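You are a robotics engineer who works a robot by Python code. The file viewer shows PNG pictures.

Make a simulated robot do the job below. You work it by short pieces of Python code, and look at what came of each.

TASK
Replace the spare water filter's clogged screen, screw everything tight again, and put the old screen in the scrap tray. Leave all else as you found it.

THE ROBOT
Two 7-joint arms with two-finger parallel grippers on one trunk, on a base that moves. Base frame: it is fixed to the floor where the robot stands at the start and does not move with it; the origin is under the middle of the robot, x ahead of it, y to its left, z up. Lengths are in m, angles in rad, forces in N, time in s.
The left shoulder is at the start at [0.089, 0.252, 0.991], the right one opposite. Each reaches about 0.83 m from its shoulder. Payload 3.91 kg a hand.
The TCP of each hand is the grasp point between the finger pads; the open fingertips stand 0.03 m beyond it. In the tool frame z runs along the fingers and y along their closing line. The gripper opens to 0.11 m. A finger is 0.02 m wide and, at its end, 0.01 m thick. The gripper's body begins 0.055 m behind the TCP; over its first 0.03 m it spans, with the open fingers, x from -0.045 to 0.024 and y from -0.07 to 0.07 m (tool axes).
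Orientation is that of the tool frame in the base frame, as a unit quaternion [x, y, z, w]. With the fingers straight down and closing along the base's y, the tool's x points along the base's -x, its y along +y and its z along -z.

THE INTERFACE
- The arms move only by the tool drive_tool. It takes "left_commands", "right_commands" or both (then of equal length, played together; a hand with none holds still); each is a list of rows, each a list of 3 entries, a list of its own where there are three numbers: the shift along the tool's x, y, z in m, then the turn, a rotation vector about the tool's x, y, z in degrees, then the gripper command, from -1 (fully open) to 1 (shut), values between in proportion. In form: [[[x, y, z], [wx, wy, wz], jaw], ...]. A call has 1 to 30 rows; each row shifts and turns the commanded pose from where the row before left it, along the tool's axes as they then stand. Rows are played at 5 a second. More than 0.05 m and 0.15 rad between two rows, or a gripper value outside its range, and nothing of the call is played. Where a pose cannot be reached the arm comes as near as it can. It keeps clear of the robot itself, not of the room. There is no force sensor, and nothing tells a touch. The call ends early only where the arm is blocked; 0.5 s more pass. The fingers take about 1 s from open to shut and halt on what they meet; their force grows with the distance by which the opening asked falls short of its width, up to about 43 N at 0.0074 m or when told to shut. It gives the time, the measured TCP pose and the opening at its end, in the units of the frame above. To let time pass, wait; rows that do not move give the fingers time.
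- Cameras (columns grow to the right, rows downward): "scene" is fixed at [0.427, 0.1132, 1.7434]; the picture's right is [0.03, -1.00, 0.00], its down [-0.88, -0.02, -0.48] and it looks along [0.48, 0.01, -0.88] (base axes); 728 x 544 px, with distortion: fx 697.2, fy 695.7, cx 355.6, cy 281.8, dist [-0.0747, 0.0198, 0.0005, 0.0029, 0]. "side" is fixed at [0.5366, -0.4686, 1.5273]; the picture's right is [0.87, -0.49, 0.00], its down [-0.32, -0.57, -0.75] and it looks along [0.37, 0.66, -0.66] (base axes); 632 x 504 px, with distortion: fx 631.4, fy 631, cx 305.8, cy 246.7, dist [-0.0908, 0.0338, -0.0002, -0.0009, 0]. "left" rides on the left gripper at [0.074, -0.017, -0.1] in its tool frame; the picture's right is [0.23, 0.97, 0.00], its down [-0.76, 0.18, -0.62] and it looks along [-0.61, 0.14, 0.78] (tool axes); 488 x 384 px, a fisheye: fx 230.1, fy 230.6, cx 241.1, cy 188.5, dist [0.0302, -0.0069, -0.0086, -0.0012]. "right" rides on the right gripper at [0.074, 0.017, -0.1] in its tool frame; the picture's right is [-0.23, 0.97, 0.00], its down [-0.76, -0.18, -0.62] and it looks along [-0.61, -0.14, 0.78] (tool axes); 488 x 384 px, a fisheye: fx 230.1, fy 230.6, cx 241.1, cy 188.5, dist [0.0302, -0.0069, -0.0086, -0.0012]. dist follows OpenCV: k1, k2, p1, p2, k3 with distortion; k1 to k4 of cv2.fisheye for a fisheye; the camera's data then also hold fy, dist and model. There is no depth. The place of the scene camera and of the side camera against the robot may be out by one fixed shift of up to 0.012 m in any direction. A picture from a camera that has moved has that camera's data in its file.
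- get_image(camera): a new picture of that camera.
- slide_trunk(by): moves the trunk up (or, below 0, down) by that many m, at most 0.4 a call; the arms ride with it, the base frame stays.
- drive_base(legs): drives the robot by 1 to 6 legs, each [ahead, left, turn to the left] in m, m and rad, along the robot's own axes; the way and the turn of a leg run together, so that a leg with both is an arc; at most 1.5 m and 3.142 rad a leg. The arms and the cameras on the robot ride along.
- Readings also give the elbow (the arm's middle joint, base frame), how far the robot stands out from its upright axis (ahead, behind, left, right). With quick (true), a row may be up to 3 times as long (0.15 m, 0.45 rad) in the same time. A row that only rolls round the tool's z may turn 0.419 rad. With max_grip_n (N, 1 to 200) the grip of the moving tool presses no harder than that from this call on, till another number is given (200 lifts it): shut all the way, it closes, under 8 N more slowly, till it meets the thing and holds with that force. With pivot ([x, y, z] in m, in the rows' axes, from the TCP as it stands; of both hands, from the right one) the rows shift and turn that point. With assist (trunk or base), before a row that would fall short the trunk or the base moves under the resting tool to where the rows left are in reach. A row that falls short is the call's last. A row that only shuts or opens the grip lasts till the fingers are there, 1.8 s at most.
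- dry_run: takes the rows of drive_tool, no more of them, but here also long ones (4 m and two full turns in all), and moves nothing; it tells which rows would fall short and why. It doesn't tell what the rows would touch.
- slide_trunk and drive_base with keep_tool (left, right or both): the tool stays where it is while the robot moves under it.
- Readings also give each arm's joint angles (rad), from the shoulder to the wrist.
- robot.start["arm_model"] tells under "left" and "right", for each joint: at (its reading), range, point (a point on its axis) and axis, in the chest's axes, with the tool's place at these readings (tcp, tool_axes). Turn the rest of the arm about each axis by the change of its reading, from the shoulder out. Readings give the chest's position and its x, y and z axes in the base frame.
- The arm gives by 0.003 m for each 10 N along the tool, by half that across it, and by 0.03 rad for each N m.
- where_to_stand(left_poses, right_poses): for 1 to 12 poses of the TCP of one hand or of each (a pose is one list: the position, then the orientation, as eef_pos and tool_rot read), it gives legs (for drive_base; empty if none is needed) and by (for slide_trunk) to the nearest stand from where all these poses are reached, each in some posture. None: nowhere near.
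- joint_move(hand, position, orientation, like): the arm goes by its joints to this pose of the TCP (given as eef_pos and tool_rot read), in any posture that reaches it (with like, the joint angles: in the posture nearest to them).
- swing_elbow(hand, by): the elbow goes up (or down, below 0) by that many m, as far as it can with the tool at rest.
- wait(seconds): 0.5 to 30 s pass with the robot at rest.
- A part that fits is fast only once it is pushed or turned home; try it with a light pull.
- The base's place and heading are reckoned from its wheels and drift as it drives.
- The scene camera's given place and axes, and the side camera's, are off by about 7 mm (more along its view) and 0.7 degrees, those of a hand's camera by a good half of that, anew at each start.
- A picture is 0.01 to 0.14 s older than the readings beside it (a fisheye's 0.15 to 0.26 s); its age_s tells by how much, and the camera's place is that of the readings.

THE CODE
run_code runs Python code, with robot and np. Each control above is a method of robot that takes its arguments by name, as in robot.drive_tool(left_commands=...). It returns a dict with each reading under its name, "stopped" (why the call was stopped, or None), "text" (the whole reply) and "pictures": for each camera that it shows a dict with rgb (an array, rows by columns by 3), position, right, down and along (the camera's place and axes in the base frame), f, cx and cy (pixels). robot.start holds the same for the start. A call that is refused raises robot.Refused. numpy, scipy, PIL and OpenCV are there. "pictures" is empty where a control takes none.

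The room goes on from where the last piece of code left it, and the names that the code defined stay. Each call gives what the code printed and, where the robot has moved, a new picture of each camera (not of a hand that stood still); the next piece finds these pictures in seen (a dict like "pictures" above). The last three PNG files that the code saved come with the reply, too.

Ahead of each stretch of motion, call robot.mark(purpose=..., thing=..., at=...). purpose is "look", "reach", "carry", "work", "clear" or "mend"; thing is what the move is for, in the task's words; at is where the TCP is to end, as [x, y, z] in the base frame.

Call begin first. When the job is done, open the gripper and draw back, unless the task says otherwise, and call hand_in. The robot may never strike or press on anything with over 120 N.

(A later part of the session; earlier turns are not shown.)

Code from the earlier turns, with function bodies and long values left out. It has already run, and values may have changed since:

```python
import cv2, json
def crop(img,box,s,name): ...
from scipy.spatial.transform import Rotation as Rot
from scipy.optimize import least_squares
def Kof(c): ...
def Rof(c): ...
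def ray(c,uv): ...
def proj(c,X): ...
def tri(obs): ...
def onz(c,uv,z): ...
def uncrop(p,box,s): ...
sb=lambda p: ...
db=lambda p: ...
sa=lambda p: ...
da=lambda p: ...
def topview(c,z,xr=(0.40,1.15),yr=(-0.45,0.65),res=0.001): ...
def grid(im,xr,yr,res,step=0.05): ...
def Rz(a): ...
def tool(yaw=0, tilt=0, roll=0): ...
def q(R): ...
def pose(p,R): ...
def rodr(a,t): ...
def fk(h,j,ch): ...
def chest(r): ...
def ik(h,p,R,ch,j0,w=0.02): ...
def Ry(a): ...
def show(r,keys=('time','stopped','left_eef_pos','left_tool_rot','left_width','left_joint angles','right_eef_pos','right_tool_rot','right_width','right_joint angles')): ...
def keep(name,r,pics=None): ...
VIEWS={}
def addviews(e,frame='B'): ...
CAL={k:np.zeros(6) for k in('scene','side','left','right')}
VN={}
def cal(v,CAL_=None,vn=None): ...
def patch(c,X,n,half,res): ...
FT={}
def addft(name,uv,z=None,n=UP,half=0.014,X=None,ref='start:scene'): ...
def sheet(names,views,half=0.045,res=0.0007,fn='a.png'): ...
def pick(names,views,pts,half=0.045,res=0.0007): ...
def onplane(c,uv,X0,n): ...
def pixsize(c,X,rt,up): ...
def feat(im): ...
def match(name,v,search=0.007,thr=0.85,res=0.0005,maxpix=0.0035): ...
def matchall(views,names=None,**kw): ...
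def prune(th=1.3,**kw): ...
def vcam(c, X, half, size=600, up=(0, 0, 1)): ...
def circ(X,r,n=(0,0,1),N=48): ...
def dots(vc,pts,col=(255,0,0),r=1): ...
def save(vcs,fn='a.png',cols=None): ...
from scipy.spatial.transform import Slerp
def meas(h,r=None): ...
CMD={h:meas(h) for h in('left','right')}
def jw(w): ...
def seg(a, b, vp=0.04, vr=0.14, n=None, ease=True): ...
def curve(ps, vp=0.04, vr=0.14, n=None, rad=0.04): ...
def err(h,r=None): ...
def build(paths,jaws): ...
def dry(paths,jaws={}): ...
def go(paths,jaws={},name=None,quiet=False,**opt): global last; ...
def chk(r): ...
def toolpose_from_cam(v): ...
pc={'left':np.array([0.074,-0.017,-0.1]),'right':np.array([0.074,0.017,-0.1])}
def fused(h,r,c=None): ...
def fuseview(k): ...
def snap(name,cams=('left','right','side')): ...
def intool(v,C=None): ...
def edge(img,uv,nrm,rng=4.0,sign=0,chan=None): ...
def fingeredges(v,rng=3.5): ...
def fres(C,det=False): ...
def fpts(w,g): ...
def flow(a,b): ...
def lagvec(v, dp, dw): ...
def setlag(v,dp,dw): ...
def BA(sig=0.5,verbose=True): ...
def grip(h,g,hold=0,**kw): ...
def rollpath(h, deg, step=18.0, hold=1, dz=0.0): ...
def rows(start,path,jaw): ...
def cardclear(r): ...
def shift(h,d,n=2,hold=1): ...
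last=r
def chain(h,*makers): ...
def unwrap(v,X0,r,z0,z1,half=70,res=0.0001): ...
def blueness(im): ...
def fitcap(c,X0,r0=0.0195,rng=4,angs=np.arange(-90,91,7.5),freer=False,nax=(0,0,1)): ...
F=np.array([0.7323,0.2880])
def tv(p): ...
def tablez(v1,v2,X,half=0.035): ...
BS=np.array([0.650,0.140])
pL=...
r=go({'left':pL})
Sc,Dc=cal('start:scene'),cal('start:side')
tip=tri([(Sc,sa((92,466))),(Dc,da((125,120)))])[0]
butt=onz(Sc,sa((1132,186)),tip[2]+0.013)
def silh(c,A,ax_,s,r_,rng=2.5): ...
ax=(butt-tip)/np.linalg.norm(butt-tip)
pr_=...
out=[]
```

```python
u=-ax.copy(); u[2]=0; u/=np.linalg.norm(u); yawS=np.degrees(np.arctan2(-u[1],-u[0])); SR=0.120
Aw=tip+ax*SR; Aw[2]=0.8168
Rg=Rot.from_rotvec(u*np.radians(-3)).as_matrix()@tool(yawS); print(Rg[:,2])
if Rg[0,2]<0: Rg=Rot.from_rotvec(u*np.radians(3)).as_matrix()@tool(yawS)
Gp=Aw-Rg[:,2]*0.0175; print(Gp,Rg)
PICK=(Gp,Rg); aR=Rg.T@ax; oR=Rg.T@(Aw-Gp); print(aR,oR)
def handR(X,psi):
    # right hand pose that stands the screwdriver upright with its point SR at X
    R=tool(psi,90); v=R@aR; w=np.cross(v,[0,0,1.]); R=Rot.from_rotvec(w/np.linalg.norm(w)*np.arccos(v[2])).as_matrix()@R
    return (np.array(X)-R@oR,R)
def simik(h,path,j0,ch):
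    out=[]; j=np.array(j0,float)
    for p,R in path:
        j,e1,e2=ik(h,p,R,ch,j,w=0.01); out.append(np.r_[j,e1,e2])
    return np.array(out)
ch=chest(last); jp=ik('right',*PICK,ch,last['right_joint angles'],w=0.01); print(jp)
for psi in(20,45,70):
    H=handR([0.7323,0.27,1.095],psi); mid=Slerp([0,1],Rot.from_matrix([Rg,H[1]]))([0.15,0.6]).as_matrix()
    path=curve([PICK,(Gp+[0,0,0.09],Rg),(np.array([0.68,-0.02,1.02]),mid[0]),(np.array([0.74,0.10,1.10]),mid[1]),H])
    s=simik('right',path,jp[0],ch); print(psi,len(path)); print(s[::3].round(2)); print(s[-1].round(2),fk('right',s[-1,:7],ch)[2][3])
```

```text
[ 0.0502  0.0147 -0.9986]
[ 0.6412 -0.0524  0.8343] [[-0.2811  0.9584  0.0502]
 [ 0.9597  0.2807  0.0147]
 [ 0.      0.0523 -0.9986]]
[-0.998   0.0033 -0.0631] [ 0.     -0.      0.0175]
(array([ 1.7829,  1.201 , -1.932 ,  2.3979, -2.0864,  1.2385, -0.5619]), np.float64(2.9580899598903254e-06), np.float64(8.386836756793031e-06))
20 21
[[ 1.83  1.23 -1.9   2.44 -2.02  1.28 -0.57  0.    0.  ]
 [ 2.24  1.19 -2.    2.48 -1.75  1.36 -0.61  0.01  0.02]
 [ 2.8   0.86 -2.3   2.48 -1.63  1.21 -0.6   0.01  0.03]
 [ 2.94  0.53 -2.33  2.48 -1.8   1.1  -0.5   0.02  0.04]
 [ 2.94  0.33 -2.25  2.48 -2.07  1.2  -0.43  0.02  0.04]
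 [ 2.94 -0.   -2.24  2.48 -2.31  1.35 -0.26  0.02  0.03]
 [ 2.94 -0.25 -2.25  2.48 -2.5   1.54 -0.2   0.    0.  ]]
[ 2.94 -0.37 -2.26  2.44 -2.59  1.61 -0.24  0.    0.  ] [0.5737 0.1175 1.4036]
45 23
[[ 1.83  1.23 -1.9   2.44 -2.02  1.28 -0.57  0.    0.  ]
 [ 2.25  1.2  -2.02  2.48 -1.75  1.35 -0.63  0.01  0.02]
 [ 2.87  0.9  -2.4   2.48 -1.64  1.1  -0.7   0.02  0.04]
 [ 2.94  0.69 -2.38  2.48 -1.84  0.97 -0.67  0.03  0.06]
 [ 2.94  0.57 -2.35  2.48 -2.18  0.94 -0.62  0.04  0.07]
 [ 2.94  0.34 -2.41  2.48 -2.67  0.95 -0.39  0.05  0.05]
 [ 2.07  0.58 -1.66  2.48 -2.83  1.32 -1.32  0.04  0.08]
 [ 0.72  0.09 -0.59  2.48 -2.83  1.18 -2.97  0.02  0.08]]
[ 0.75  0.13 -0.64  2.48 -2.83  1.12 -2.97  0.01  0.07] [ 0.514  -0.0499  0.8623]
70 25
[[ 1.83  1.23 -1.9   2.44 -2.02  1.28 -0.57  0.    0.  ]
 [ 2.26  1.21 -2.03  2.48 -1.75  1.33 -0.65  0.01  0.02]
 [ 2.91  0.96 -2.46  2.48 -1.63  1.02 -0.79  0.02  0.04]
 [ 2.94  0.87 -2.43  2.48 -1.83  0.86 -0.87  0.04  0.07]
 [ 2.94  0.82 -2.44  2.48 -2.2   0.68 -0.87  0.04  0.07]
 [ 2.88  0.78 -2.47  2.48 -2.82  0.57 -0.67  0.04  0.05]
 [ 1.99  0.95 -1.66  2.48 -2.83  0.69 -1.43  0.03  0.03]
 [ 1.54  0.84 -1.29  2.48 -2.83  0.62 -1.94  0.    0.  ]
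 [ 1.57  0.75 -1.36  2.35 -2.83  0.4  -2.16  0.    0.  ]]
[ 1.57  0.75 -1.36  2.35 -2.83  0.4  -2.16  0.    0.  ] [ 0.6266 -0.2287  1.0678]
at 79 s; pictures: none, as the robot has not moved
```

```python
HX=np.array([*F,1.100])
for psi in(90,100,110):
    H=handR(HX,psi); jH,e1,e2=ik('right',*H,ch,[1.8,0.6,-1.5,2.0,-0.5,0.7,1.0],w=0.01); print(psi,jH,round(e1,4),fk('right',jH,ch)[2][3])
psi=100; H=handR(HX,psi); jH=ik('right',*H,ch,[1.8,0.6,-1.5,2.0,-0.5,0.7,1.0],w=0.01)[0]
UPP=(np.array([0.67,-0.05,0.99]),Rg); jU=ik('right',*UPP,ch,jp[0],w=0.01); print(jU); jU=jU[0]
path=[]
for t in np.linspace(0,1,11)[1:]:
    p,R,pts,_=fk('right',jU+(jH-jU)*t,ch); path.append((p,R)); print(p.round(3),'tip',(p+R@(oR-aR*SR)).round(3),'butt',(p+R@(oR+aR*0.086)).round(3),'cam',(p+R@pc['right']).round(3),'elbow',pts[3].round(3))
path=[PICK,UPP]+path[:-1]+[H]; SL=0.176
Lw=(HX+[0,0,SL-SR+0.075],tool(-170)); Lg=(HX+[0,0,SL-SR],tool(-170))
print(ik('left',*Lw,ch,last['left_joint angles'],w=0.01),ik('left',*Lg,ch,last['left_joint angles'],w=0.01))
lp=[(np.array([*BS,1.0]),tool(-90)),(np.array([0.70,0.25,1.15]),tool(-140)),Lw]+[Lw]*(len(path)-3)+[Lg]
_=dry({'right':path+[H],'left':lp},{'right':jw(0.026),'left':jw(0.055)})
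```

```text
90 [ 1.8845  0.7012 -1.6375  2.1082 -0.0749  0.1606  1.5059] 0.0 [ 0.654  -0.2166  1.1394]
100 [ 1.8766  0.6585 -1.6139  1.9712 -0.126   0.4301  1.5513] 0.0 [ 0.6618 -0.2047  1.1371]
110 [ 1.8662  0.5922 -1.5884  1.8232 -0.1462  0.6878  1.5625] 0.0 [ 0.6729 -0.1857  1.1337]
(array([ 2.1177,  1.2293, -1.6736,  2.4327, -1.565 ,  1.5199, -0.6578]), np.float64(3.374410411113917e-06), np.float64(6.764371769900182e-06))
[ 0.663 -0.012  0.988] tip [0.654 0.11  0.983] butt [ 0.668 -0.094  0.962] cam [0.682 0.046 1.098] elbow [ 0.538 -0.319  1.183]
[0.657 0.026 0.992] tip [0.676 0.147 1.001] butt [ 0.638 -0.051  0.957] cam [0.705 0.063 1.102] elbow [ 0.554 -0.31   1.181]
[0.652 0.064 1.001] tip [0.701 0.175 1.015] butt [ 0.609 -0.003  0.966] cam [0.727 0.076 1.102] elbow [ 0.571 -0.3    1.178]
[0.651 0.1   1.015] tip [0.726 0.196 1.021] butt [0.587 0.048 0.988] cam [0.746 0.086 1.095] elbow [ 0.586 -0.289  1.174]
[0.654 0.134 1.031] tip [0.747 0.212 1.02 ] butt [0.575 0.099 1.021] cam [0.761 0.095 1.084] elbow [ 0.601 -0.276  1.169]
[0.661 0.167 1.049] tip [0.762 0.225 1.011] butt [0.578 0.148 1.061] cam [0.768 0.104 1.069] elbow [ 0.615 -0.264  1.164]
[0.674 0.196 1.067] tip [0.767 0.237 0.999] butt [0.596 0.192 1.104] cam [0.769 0.115 1.054] elbow [ 0.628 -0.25   1.158]
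[0.691 0.224 1.082] tip [0.762 0.251 0.987] butt [0.63  0.231 1.143] cam [0.762 0.128 1.041] elbow [ 0.641 -0.236  1.152]
[0.712 0.248 1.094] tip [0.75  0.268 0.979] butt [0.677 0.263 1.172] cam [0.75  0.145 1.034] elbow [ 0.652 -0.22   1.145]
[0.735 0.271 1.101] tip [0.732 0.288 0.98 ] butt [0.732 0.288 1.186] cam [0.737 0.165 1.034] elbow [ 0.662 -0.205  1.137]
(array([ 2.3525,  0.3445, -1.2399,  1.6873,  2.0003, -1.9563, -1.4757]), np.float64(6.920090005147965e-06), np.float64(2.182207702352861e-05)) (array([ 2.2843,  0.4047, -1.3704,  1.8439,  1.9316, -1.7924, -1.4549]), np.float64(6.461948554440881e-06), np.float64(2.20879928438966e-05))
13 rows: every row is in reach
at 79 s; pictures: scene, side
```

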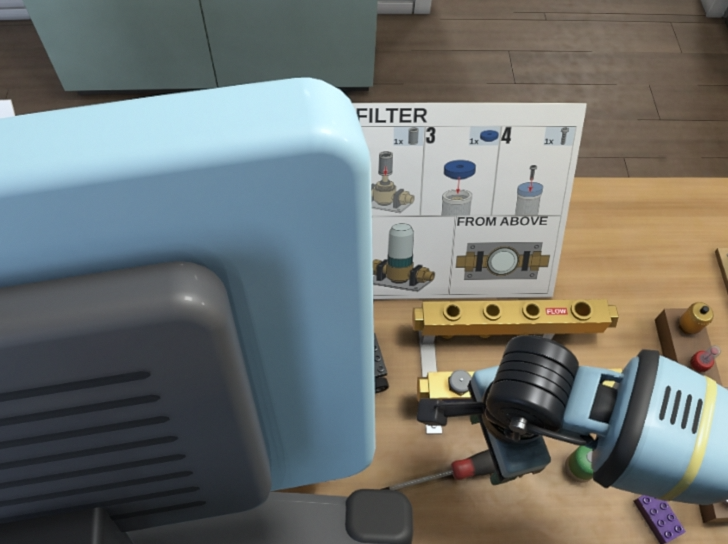

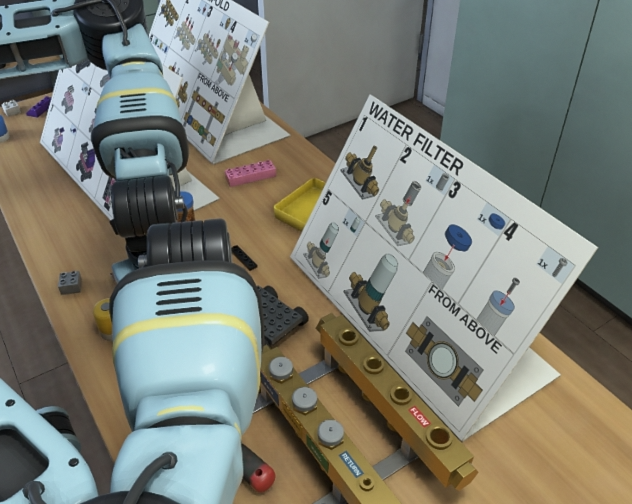

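```python
rs=[v['r'] for k,v in VIEWS.items() if k.startswith('l') and 'r' in v]
ff=[fused('right',r_) for r_ in rs]; pm=np.mean([f[0] for f in ff],0); Rm=Rot.from_matrix([f[1] for f in ff]).mean().as_matrix()
print(pm,np.std([f[0] for f in ff],0),np.degrees(Rot.from_matrix(Rm@CMD['right'][1].T).as_rotvec()),CMD['right'][0])
CMD['right']=(pm,Rm)
psi=105; HX=np.array([*F,1.095]); H=handR(HX,psi); YL=psi-270
Lw=(np.array([*F,1.228]),tool(YL))
robot.mark(purpose='clear',thing='filter bowl',at=Lw[0].tolist())
b=(np.array([*BS,0.8707]),CMD['left'][1])
r=go({'left':[b]},{'left':jw(0.078)})
pL=curve([b,(np.array([*BS,0.99]),tool(-92)),(np.array([0.70,0.24,1.14]),tool(-135)),Lw]); 
pR=seg(CMD['right'],PICK,n=len(pL)-2); pR=pR+[pR[-1]]*4
robot.mark(purpose='reach',thing='screwdriver',at=PICK[0].tolist())
r=go({'left':pL,'right':pR},{'right':jw(0.05),'left':[jw(0.078)]*5+[jw(0.056)]*(len(pL)-5)}); snap('r2'); print(fused('right',r),cardclear(r))
```

```text
[ 0.6402 -0.0633  0.9501] [0.0003 0.0003 0.0005] [-0.0768  0.0597 -0.0967] [ 0.6418 -0.0616  0.95  ]
t 79.7 left [0.6492, 0.1384, 0.8703] w 0.0782 err mm,deg [-0.8 -1.6 -0.4] [0.08 0.08 0.16] j [2.037, -0.096, -1.939, 1.803, 1.536, -1.194, 0.333]
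t 83.1 left [0.733, 0.2864, 1.2276] w 0.0559 err mm,deg [ 0.7 -1.6 -0.4] [-0.13  0.1  -0.07] j [2.492, 0.377, -1.424, 1.688, 2.098, -1.822, -1.463]
t 83.1 right [0.6403, -0.0552, 0.8352] w 0.0505 err mm,deg [-0.89 -2.83  0.92] [-0.09 -0.12  0.18] j [1.792, 1.206, -1.937, 2.4, -2.082, 1.239, -0.569]
(array([ 0.6406, -0.0548,  0.8351]), array([[-0.2841,  0.9575,  0.0507],
       [ 0.9588,  0.2838,  0.0136],
       [-0.0014,  0.0525, -0.9986]])) ([0.286, 0.299, 0.312, 0.326, 0.341, 0.361, 0.388], array([0.6636, 0.5738, 1.3274]))
at 83 s; pictures: scene, right, left, side
```

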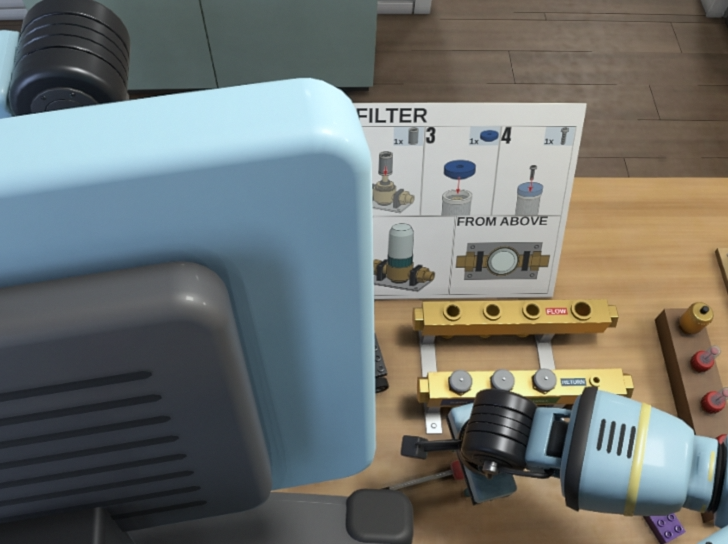

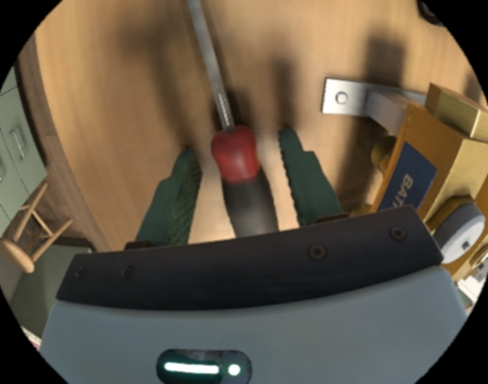

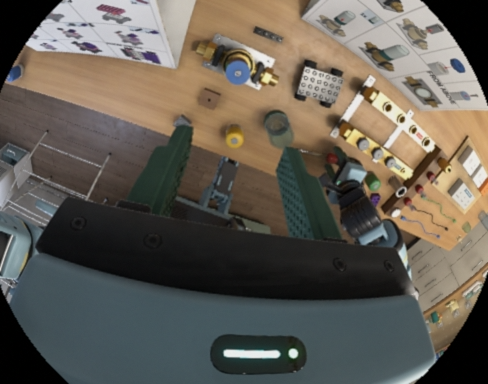

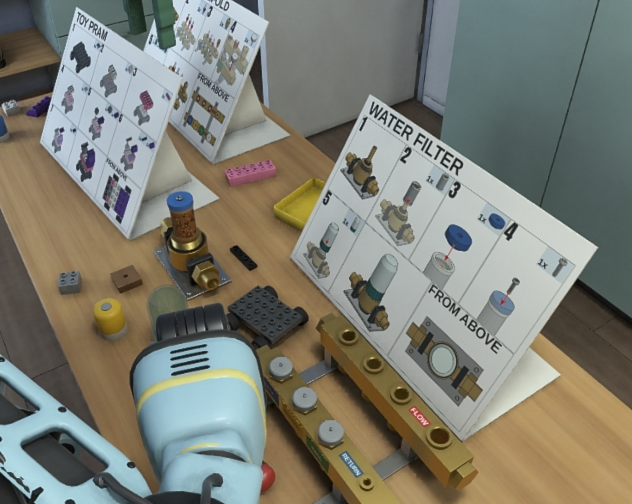

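```python
r=grip('right',1.0); snap('r3',('right',)); PICKM=fused('right',r); print(PICKM[0])
robot.mark(purpose='carry',thing='screwdriver',at=[0.67,-0.05,0.99])
pR=curve([CMD['right'],(CMD['right'][0]+[0.002,0,0.10],Rg),UPP]); pR+=[pR[-1]]*1
r=go({'right':pR}); snap('r4',('right','side'))
save([dict(rgb=cv2.resize(VIEWS[v]['c']['rgb'][0:260,150:330],None,fx=2.7,fy=2.7,interpolation=cv2.INTER_CUBIC)) for v in('r2:right','r3:right','r4:right')])
```

```text
t 83.9 right [0.6404, -0.0552, 0.8352] w 0.026 err mm,deg [-0.79 -2.83  0.92] [-0.09 -0.12  0.18] j [1.792, 1.206, -1.937, 2.4, -2.082, 1.239, -0.569]
[ 0.6407 -0.0548  0.8351]
t 85.5 right [0.6689, -0.0518, 0.9919] w 0.026 err mm,deg [-1.1 -1.8  1.9] [-0.09 -0.12  0.18] j [2.108, 1.232, -1.662, 2.431, -1.564, 1.527, -0.663]
at 85 s; pictures: scene, right, side, a.png
```

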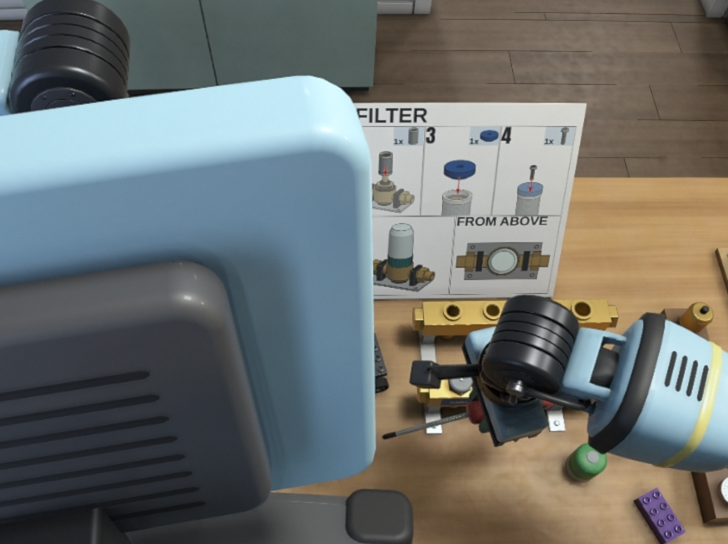

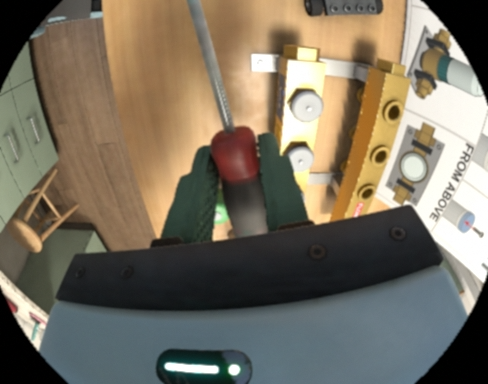

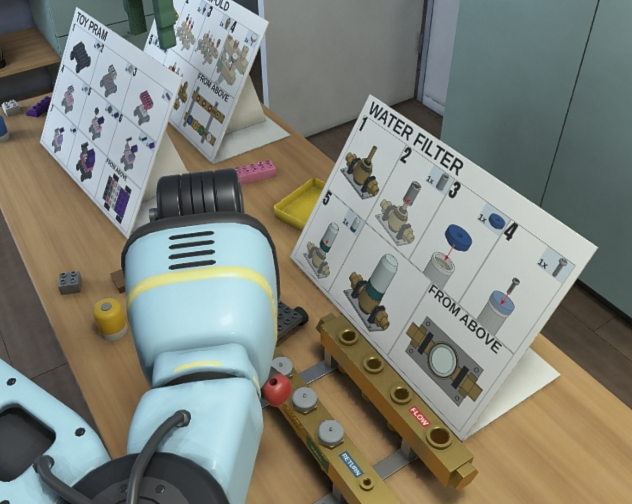

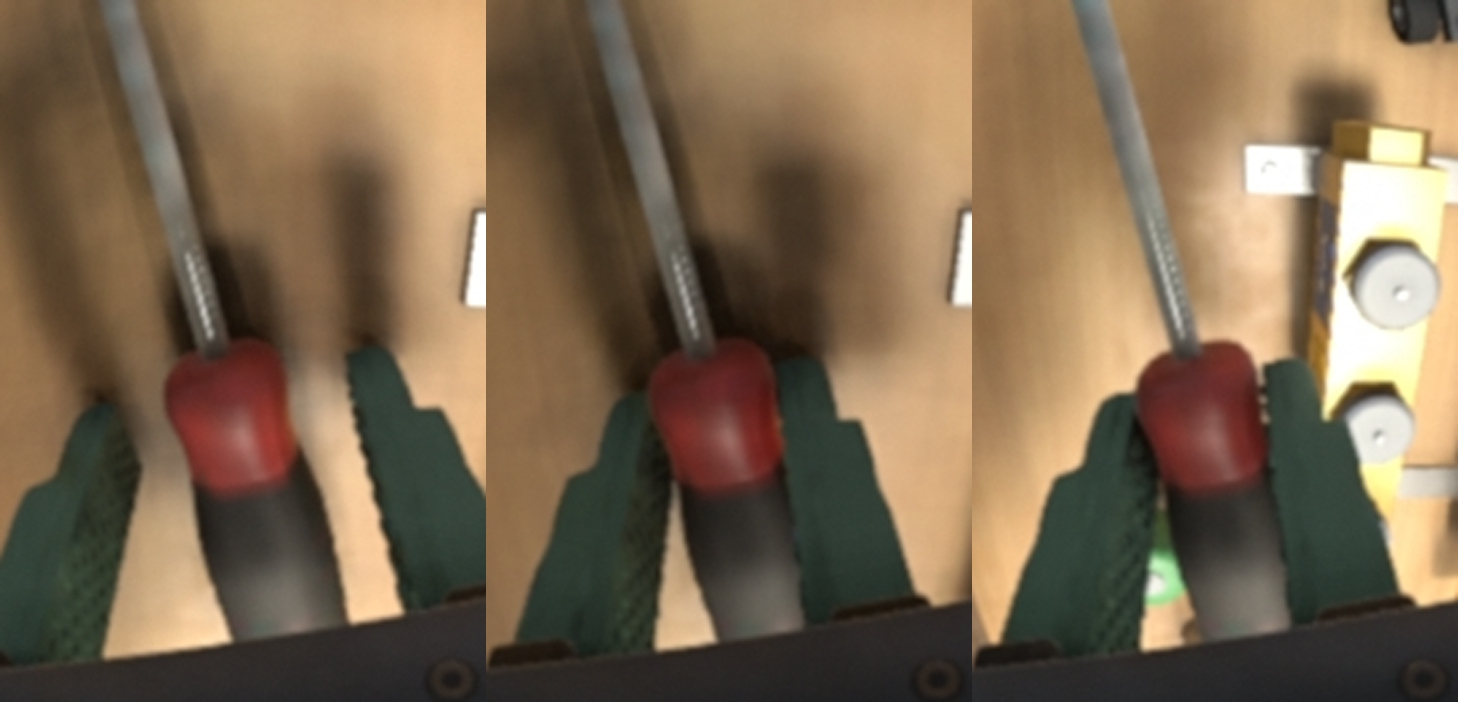

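```python
aR=PICKM[1].T@ax; oR=PICKM[1].T@(Aw-PICKM[0]); print(aR,oR)
c=intool('r4:right'); T0=oR-aR*SR
for s_ in(0.035,0.05,0.07,0.09): 
    m,r_,e=silh(c,T0,aR,s_,0.0027,3); print(s_,round(m*1e3,2),round(r_*1e3,2),e.round(2))
H=handR(HX,psi); ch=chest(last); jH=ik('right',*H,ch,[1.87,0.62,-1.6,1.9,-0.13,0.55,1.55],w=0.01); print(jH,H[0])
robot.mark(purpose='carry',thing='screwdriver',at=H[0].tolist())
r=robot.joint_move(hand='right',position=H[0].tolist(),orientation=q(H[1]),like=jH[0].tolist()); last=r; print(r['text'])
CMD['right']=H; print(err('right'),err('left')); snap('h1')
```

```text
[-0.9981  0.0001 -0.0618] [0.0022 0.0011 0.0183]
0.035 -0.87 2.95 [-0.01  0.99  0.14]
0.05 -0.76 3.07 [-0.01  0.99  0.14]
0.07 -0.78 3.02 [-0.01  0.99  0.14]
0.09 0.15 1.92 [-0.01  0.99  0.14]
(array([ 1.8647,  0.6273, -1.604 ,  1.8932, -0.1332,  0.5641,  1.5449]), np.float64(7.396135682456686e-08), np.float64(2.749767300074068e-07)) [0.7381 0.2707 1.0983]
time: 90.4
left_eef_pos: [0.7332, 0.2864, 1.2273]
left_tool_rot: [0.991, 0.131, -0.001, 0.001]
left_width: 0.0559
left_joint angles: [2.485, 0.379, -1.428, 1.691, 2.094, -1.817, -1.463]
left_elbow: [0.6598, 0.5761, 1.3287]
right_eef_pos: [0.7401, 0.2714, 1.0994]
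right_tool_rot: [0.577, -0.444, -0.544, -0.417]
right_width: 0.026
right_joint angles: [1.855, 0.628, -1.597, 1.89, -0.14, 0.567, 1.548]
right_elbow: [0.6646, -0.1946, 1.1327]
trunk travel left (down, up): [-0.43, 0.085]
robot x, y, heading: [0.326, 0.228, -0.007]
stands out: [0.505, 0.28, 0.412, 0.485]
chest position: [0.3648, 0.2288, 1.1777]
chest axes: [[0.9175, -0.0039, -0.3978], [0.0043, 1.0, 0.0], [0.3978, -0.0017, 0.9175]]
(array([2.0265, 0.6637, 1.0501]), array([ 0.0612,  0.1195, -0.0562])) (array([ 0.9, -1.6, -0.7]), array([-0.1286,  0.0987,  0.0605]))
at 90 s; pictures: scene, right, side
```

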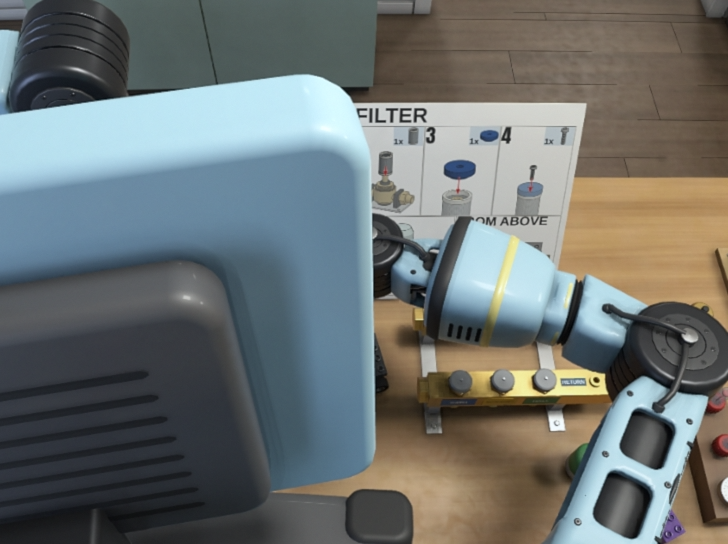

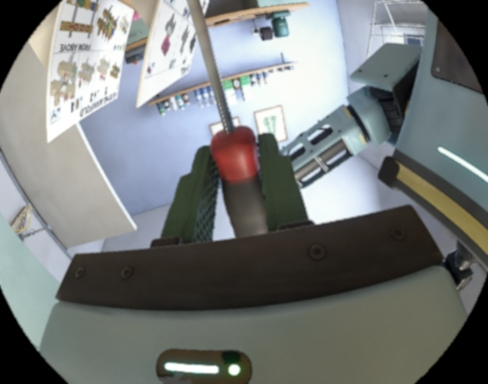

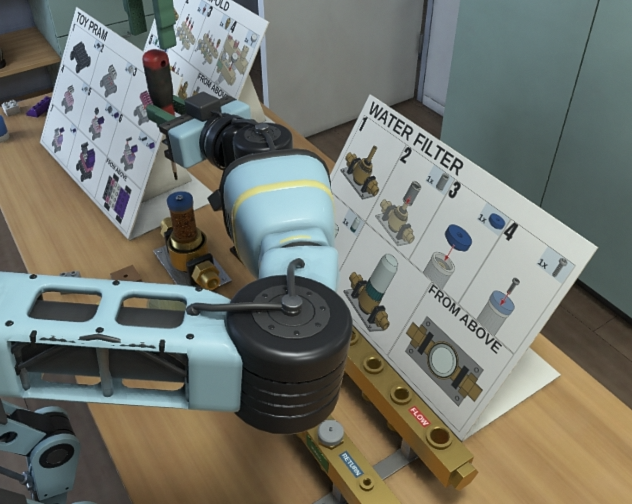

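```python
pR_,RR_=VIEWS['h1:right']['tool']; oR2=oR+np.array([0,-0.0008,0]); A=pR_+RR_@(oR2-aR*SR); AX=RR_@aR; print('tip',A,'axis',AX,'at SL',A+AX*0.176)
prof2=[(0,0.0003),(0.015,0.0028),(0.04,0.003),(0.07,0.003),(0.1,0.003),(0.108,0.013),(0.126,0.0125),(0.135,0.014),(0.145,0.0153),(0.155,0.016),(0.175,0.016),(0.195,0.016)]
out=[]
for v,half,X in(('h1:left',0.035,A+AX*0.17),('h1:side',0.12,A+AX*0.09),('h1:right',0.09,A+AX*0.11)):
    vc=vcam(cal(v),X,half,700)
    for s_,r_ in prof2:
        X=A+AX*s_; e=np.cross(AX,X-vc['position']); e/=np.linalg.norm(e); dots(vc,[X+e*r_,X-e*r_],(0,255,0),1)
    dots(vc,[A+AX*0.206],(0,255,255),2); out.append(vc)
out.append(dict(rgb=cv2.resize(VIEWS['h1:left']['c']['rgb'][0:240,120:360],(700,700),interpolation=cv2.INTER_CUBIC)))
save(out,cols=2)
for v,ss in(('h1:left',(0.155,0.165,0.175,0.185)),('h1:side',(0.155,0.165,0.175,0.185)),('h1:right',(0.145,0.15))):
    o=[silh(cal(v),A,AX,s_,0.016,3) for s_ in ss]; print(v,'e',o[0][2].round(2),'mid',(np.array([x[0] for x in o])*1e3).round(1),'rad',(np.array([x[1] for x in o])*1e3).round(1))
o=[silh(cal('h1:right'),A,AX,s_,0.003,3) for s_ in (0.04,0.05,0.06,0.07,0.08,0.09)]; print(o[0][2].round(2),(np.array([x[0] for x in o])*1e3).round(1),(np.array([x[1] for x in o])*1e3).round(1))
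```

```text
tip [0.7341 0.289  0.9761] axis [ 0.0018 -0.0015  1.    ] at SL [0.7344 0.2887 1.1521]
h1:left e [ 0.44 -0.9  -0.  ] mid [-2.1 -0.9 -2.3 -0.1] rad [15.5 16.6 16.  18.2]
h1:side e [-0.97  0.26  0.  ] mid [2.3 2.4 2.6 2.4] rad [16.5 16.5 16.5 16.7]
h1:right e [-0.99 -0.11  0.  ] mid [0.2 0.5] rad [15.5 16.2]
[-0.99 -0.11  0.  ] [ 0.4 -0.9 -0.5 -0.5 -0.5 -0.4] [3.5 3.5 2.7 2.6 2.5 2.7]
at 90 s; pictures: a.png
```

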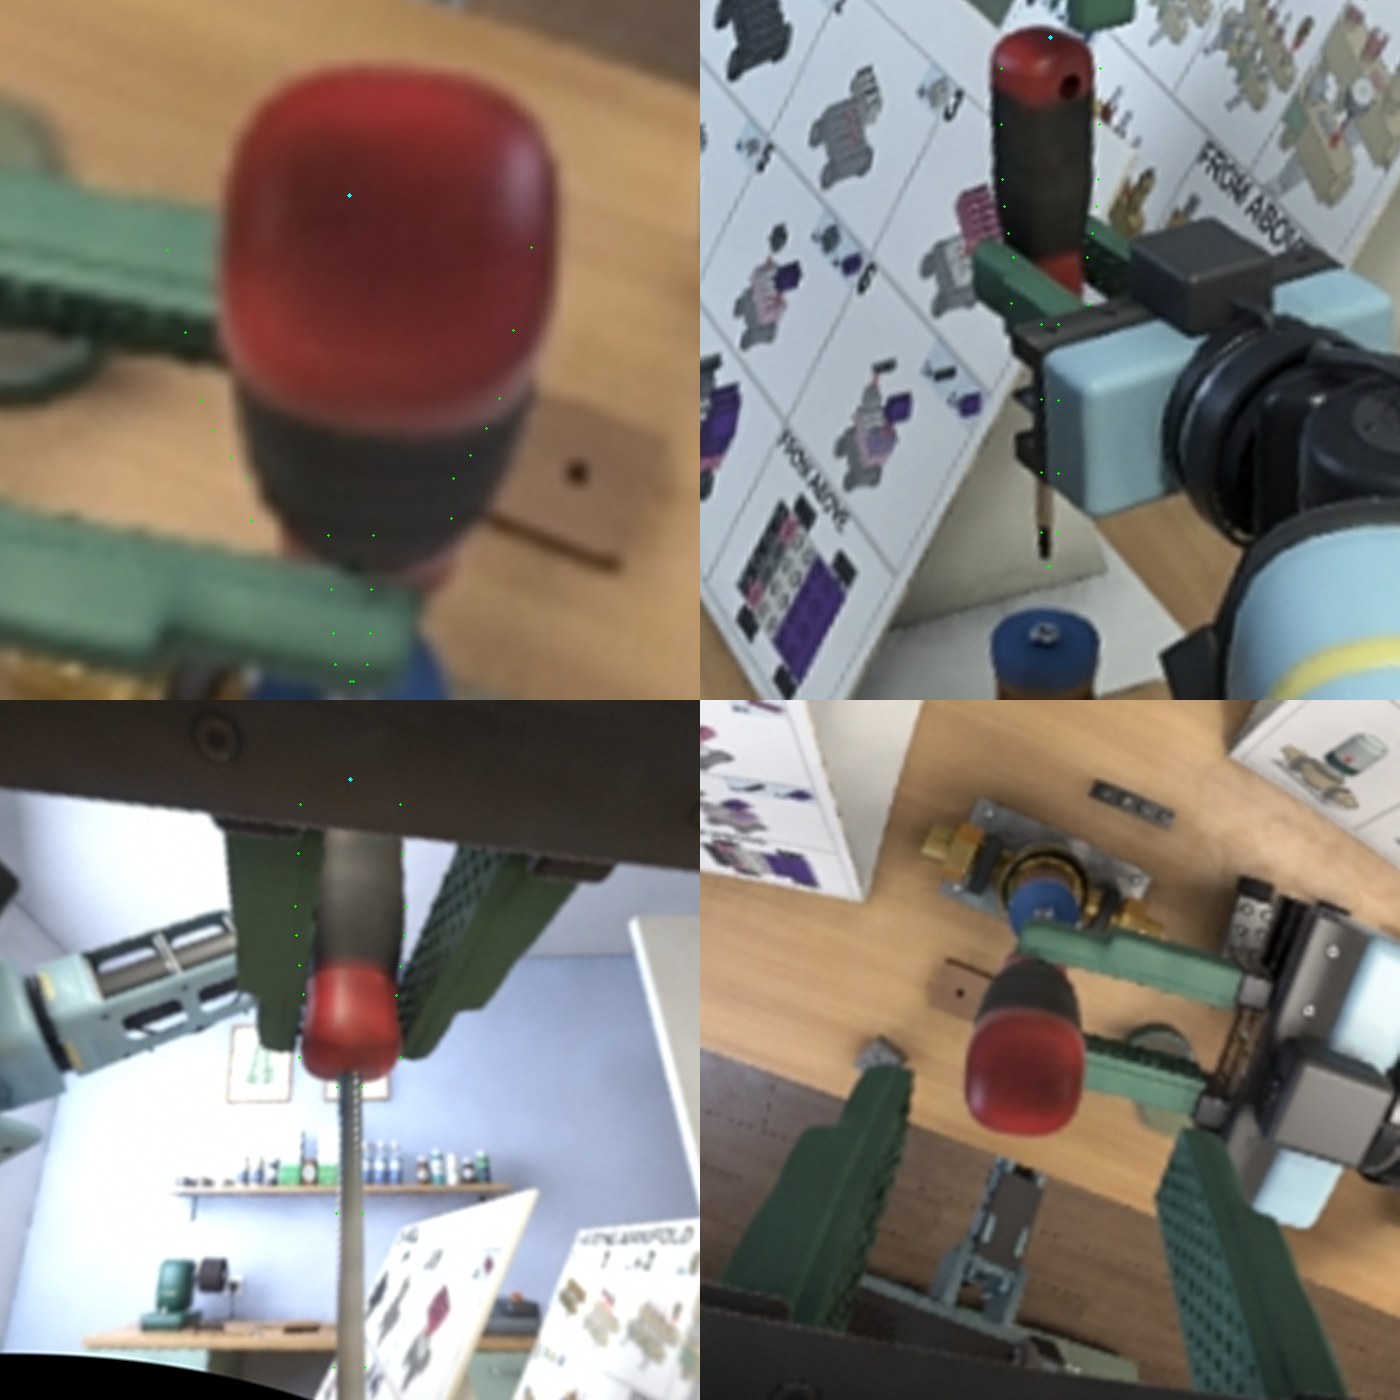

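```python
def fitaxis(A,AX,spec,it=3,prior=(0.003,0.02),verbose=True):
    A=A.copy(); AX=AX.copy(); A0,AX0=A.copy(),AX.copy()
    b1=np.cross(AX,[0,1,0.01]); b1/=np.linalg.norm(b1); b2=np.cross(AX,b1)
    for k in range(it):
        M=[];y=[];rep=[]
        for c,ss,rr,sig in spec:
            o=[silh(c,A,AX,s_,r_,3 if k==0 else 2) for s_,r_ in zip(ss,np.broadcast_to(rr,len(ss)))]; rep.append(([round(x[0]*1e3,1) for x in o],[round(x[1]*1e3,1) for x in o]))
            for s_,(m,_,e) in zip(ss,o): M.append(np.array([e@b1,e@b2,e@b1*s_,e@b2*s_])/sig); y.append(m/sig)
        for b in(b1,b2):
            M.append(np.array([b@b1,b@b2,b@b1*0.12,b@b2*0.12])/prior[0]); y.append((A0+AX0*0.12-A-AX*0.12)@b/prior[0])
            M.append(np.array([0,0,b@b1,b@b2])/prior[1]); y.append((AX0-AX)@b/prior[1])
        M=np.array(M); y=np.array(y); x=least_squares(lambda x:M@x-y,np.zeros(4),loss='soft_l1',x_scale=1e-3).x
        A=A+x[0]*b1+x[1]*b2; AX=AX+x[2]*b1+x[3]*b2; AX/=np.linalg.norm(AX)
    if verbose:
        for x in rep: print('  mid',list(map(float,x[0])),'rad',list(map(float,x[1])))
    return A,AX
A1,AX1=fitaxis(A+[-0.0017,0.003,0],AX,[(cal('h1:left'),(0.145,0.155,0.165,0.175,0.185,0.193),0.016,0.0004),(cal('h1:side'),(0.005,0.01,0.155,0.165,0.175,0.185,0.195),[0.002,0.0025]+[0.016]*5,0.0005)])
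print(A1,AX1,A1+AX1*0.176)
out=[]
for v,half,X in(('h1:left',0.035,A1+AX1*0.17),('h1:side',0.12,A1+AX1*0.09)):
    vc=vcam(cal(v),X,half,700)
    for s_,r_ in prof2:
        X=A1+AX1*s_; e=np.cross(AX1,X-vc['position']); e/=np.linalg.norm(e); dots(vc,[X+e*r_,X-e*r_],(0,255,0),1)
    dots(vc,[A1+AX1*0.206],(0,255,255),2); out.append(vc)
save(out)
print(VIEWS['h1:left']['tool'][0],VIEWS['r2:left']['tool'][0],CMD['left'][0], pR_,CMD['right'][0])
```

```text
mid [-0.0, -0.3, 0.5, 0.4, -0.3, -0.1] rad [16.0, 16.4, 15.6, 16.1, 15.5, 15.1]
  mid [-0.1, 0.2, -0.3, -0.2, 0.2, -0.1, 0.3] rad [0.0, 0.2, 16.7, 16.7, 16.7, 16.9, 16.7]
[0.731  0.2913 0.9761] [0.0086 0.0005 1.    ] [0.7325 0.2914 1.1521]
[0.7332 0.287  1.2278] [0.733  0.2867 1.2281] [0.7323 0.288  1.228 ] [0.7393 0.2713 1.0994] [0.7381 0.2707 1.0983]
at 90 s; pictures: a.png
```

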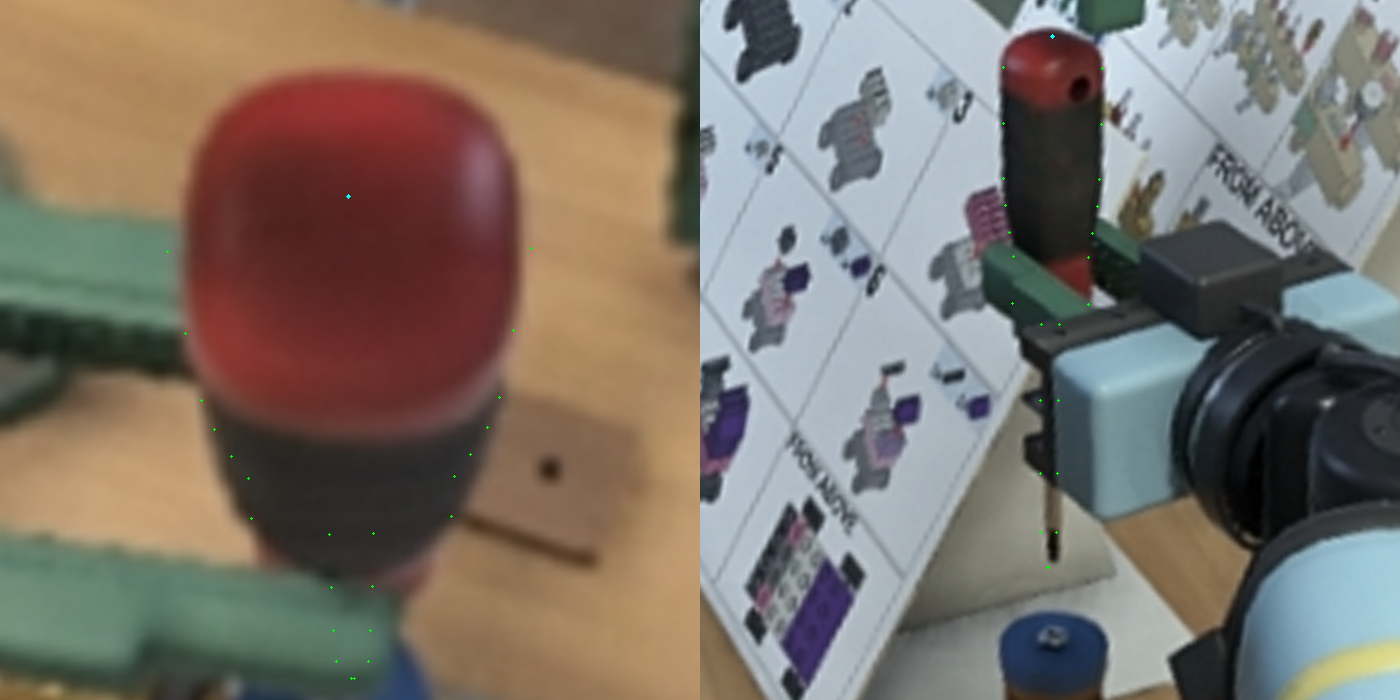

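```python
def rebase(h,v=None):
    p=VIEWS[v]['tool'][0] if v else fused(h,last)[0]; CMD[h]=(p.copy(),CMD[h][1])
rebase('left','h1:left')
Lg=(np.array([0.7325,0.2914,1.152]),tool(YL)); pL=seg(CMD['left'],Lg,vp=0.02); pL+=[pL[-1]]*3
robot.mark(purpose='reach',thing='screwdriver',at=Lg[0].tolist())
r=go({'left':pL},{'left':jw(0.046)}); snap('h2'); print(VIEWS['h2:left']['tool'][0],VIEWS['h2:right']['tool'][0])
A2=np.array([0.7325,0.2914,0.9761]); AX2=np.array([0,0,1.])
out=[]
for v,half,X in(('h2:left',0.04,A2+AX2*0.17),('h2:side',0.12,A2+AX2*0.11)):
    vc=vcam(cal(v),X,half,700)
    for s_,r_ in prof2:
        X=A2+AX2*s_; e=np.cross(AX2,X-vc['position']); e/=np.linalg.norm(e); dots(vc,[X+e*r_,X-e*r_],(0,255,0),1)
    dots(vc,[A2+AX2*0.206],(0,255,255),2); out.append(vc)
save(out)
```

```text
t 92.0 left [0.7298, 0.2942, 1.153] w 0.046 err mm,deg [-2.7  2.8  1. ] [-0.13  0.1   0.06] j [2.384, 0.436, -1.494, 1.862, 1.995, -1.693, -1.408]
[0.73   0.2941 1.1533] [0.7391 0.2714 1.0995]
at 92 s; pictures: scene, left, side, a.png
```

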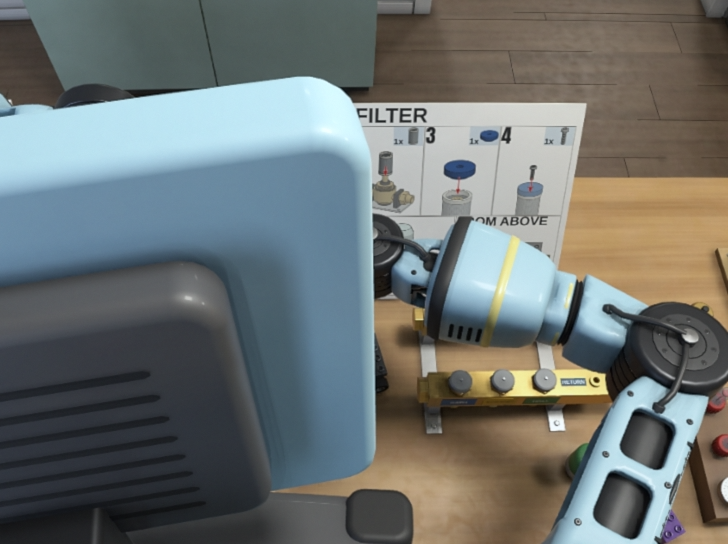

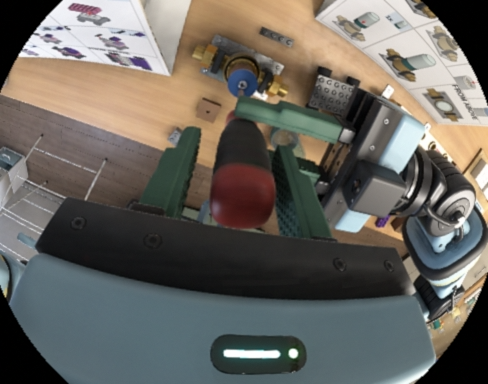

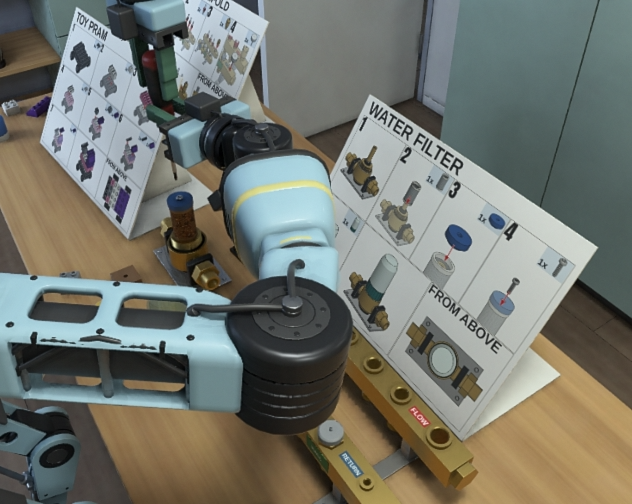

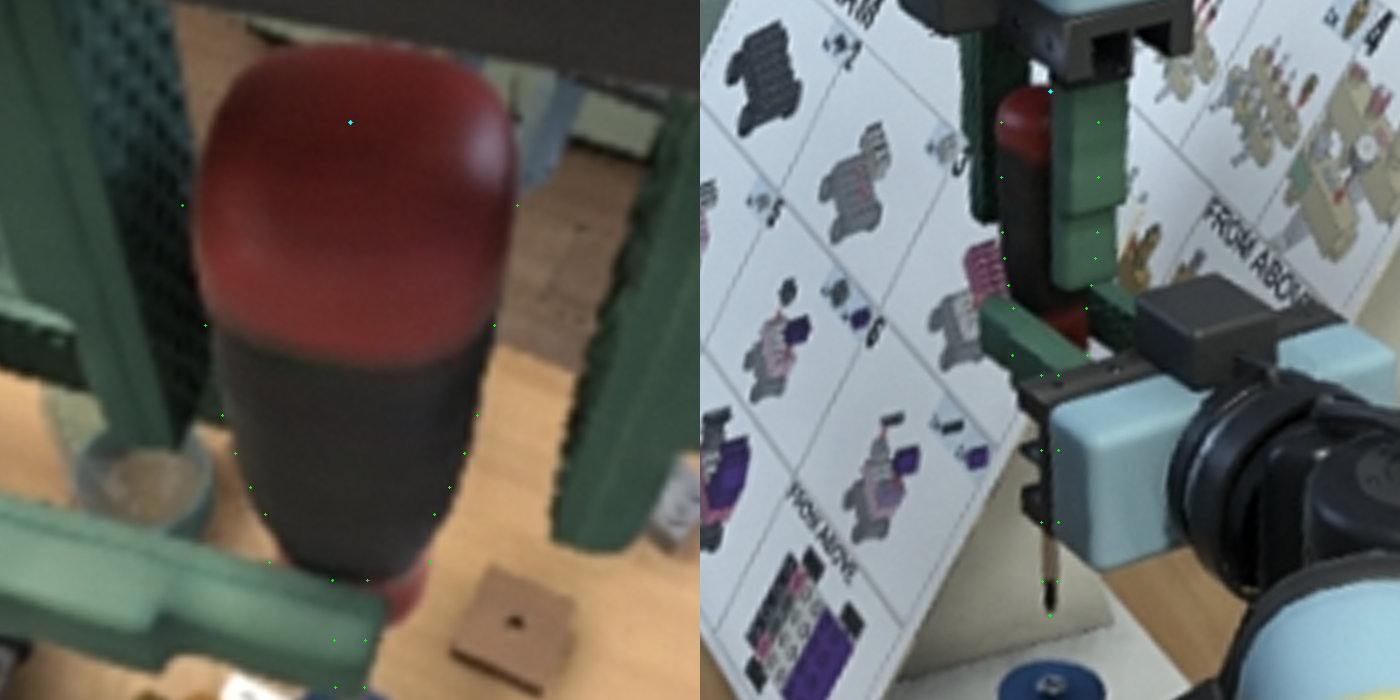

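```python
def fingermodel(h,v=None,w=None,pose_=None):
    p,R=pose_ or VIEWS[v]['tool']; w=(w or VIEWS[v]['r'][h+'_width'])+0.002; pts=[]
    for s_ in(-1,1):
        for x in(-0.0097,0.0097):
            pts+=[[x,s_*w/2,z] for z in np.arange(-0.045,0.0281,0.004)]+[[x,s_*(w/2+0.009),z] for z in np.arange(0.008,0.0281,0.004)]
        pts+=[[x,s_*(w/2+d),0.028] for x in np.arange(-0.0097,0.01,0.00485) for d in(0,0.009)]
    return p+np.array(pts)@R.T
out=[]
for v,h,vh in(('h2:side','left','h2:left'),('h2:side','right','h2:right'),('h1:left','right','h1:right'),('h2:left','right','h2:right')):
    X=VIEWS[vh]['tool'][0]; vc=vcam(cal(v),X,0.05,700); dots(vc,fingermodel(h,vh),(255,255,0),1); out.append(vc)
save(out,cols=2)
print(last['text'])
```

```text
time: 92.0
left_eef_pos: [0.7298, 0.2942, 1.153]
left_tool_rot: [0.991, 0.131, -0.001, 0.001]
left_width: 0.046
left_joint angles: [2.384, 0.436, -1.494, 1.862, 1.995, -1.693, -1.408]
left_elbow: [0.6716, 0.5946, 1.2938]
right_eef_pos: [0.7399, 0.2713, 1.0994]
right_tool_rot: [0.577, -0.443, -0.545, -0.418]
right_width: 0.026
right_joint angles: [1.861, 0.628, -1.597, 1.892, -0.14, 0.567, 1.552]
right_elbow: [0.6638, -0.1956, 1.1318]
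left joints allow a turn about the tool's z of: [1.571, -4.712]
trunk travel left (down, up): [-0.43, 0.085]
robot x, y, heading: [0.326, 0.228, -0.007]
stands out: [0.505, 0.28, 0.425, 0.486]
chest position: [0.3653, 0.2293, 1.1769]
chest axes: [[0.9164, -0.0039, -0.4003], [0.0042, 1.0, 0.0], [0.4003, -0.0017, 0.9164]]
at 92 s; pictures: a.png
```

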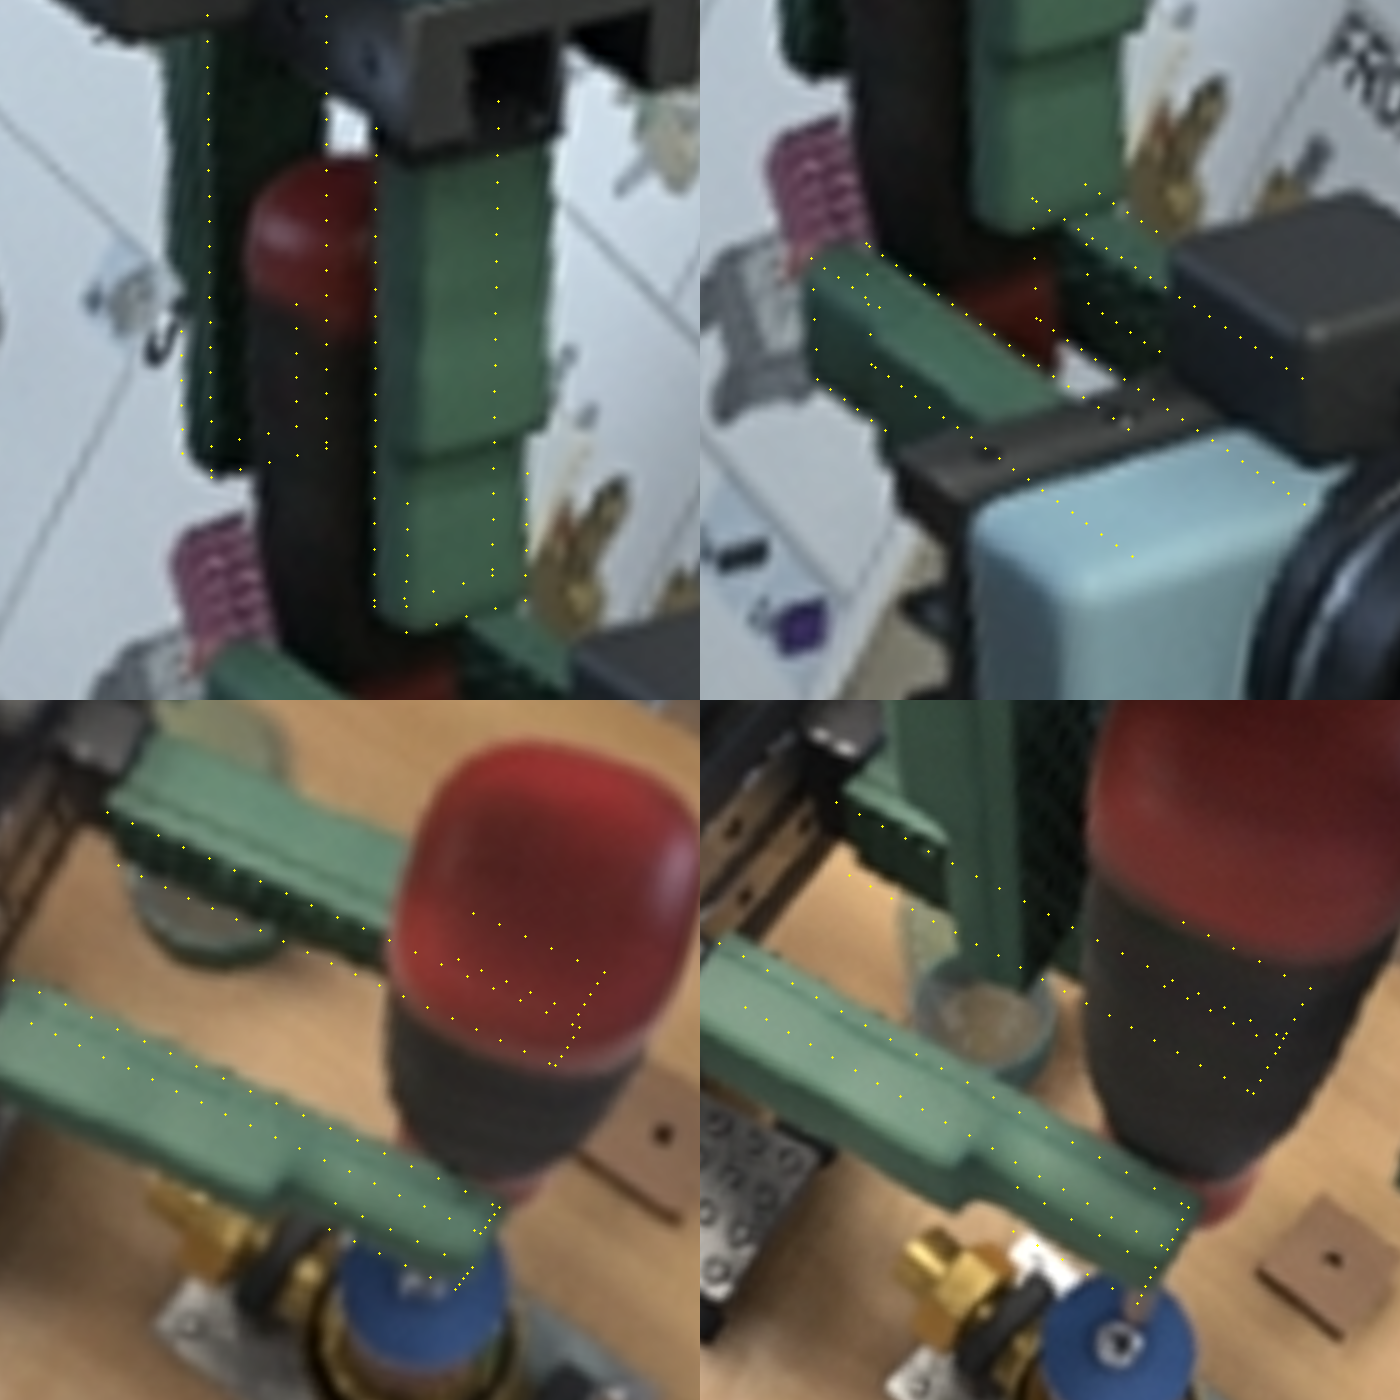

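```python
rebase('left','h2:left'); Lg=(np.array([0.7323,0.2917,1.1525]),tool(YL))
r=go({'left':seg(CMD['left'],Lg,n=1)+[Lg]*2}); snap('h3',('left','side')); print(VIEWS['h3:left']['tool'][0])
c=intool('h3:left'); o=[silh(c,np.array([0,0,0.176]),np.array([0,0,-1.]),s_,0.016,3) for s_ in(0.15,0.16,0.17,0.18,0.19)]; print(o[0][2],[round(x[0]*1e3,2) for x in o],[round(x[1]*1e3,2) for x in o])
```

```text
t 92.7 left [0.7325, 0.2913, 1.1516] w 0.046 err mm,deg [ 0.2 -0.4 -0.9] [-0.13  0.1  -0.07] j [2.381, 0.426, -1.496, 1.852, 1.991, -1.691, -1.412]
[0.7323 0.2911 1.1521]
[0.2019 0.9794 0.    ] [np.float64(0.61), np.float64(0.06), np.float64(-0.95), np.float64(0.35), np.float64(0.36)] [np.float64(17.14), np.float64(16.64), np.float64(15.97), np.float64(17.04), np.float64(16.98)]
at 93 s; pictures: scene, left, side
```

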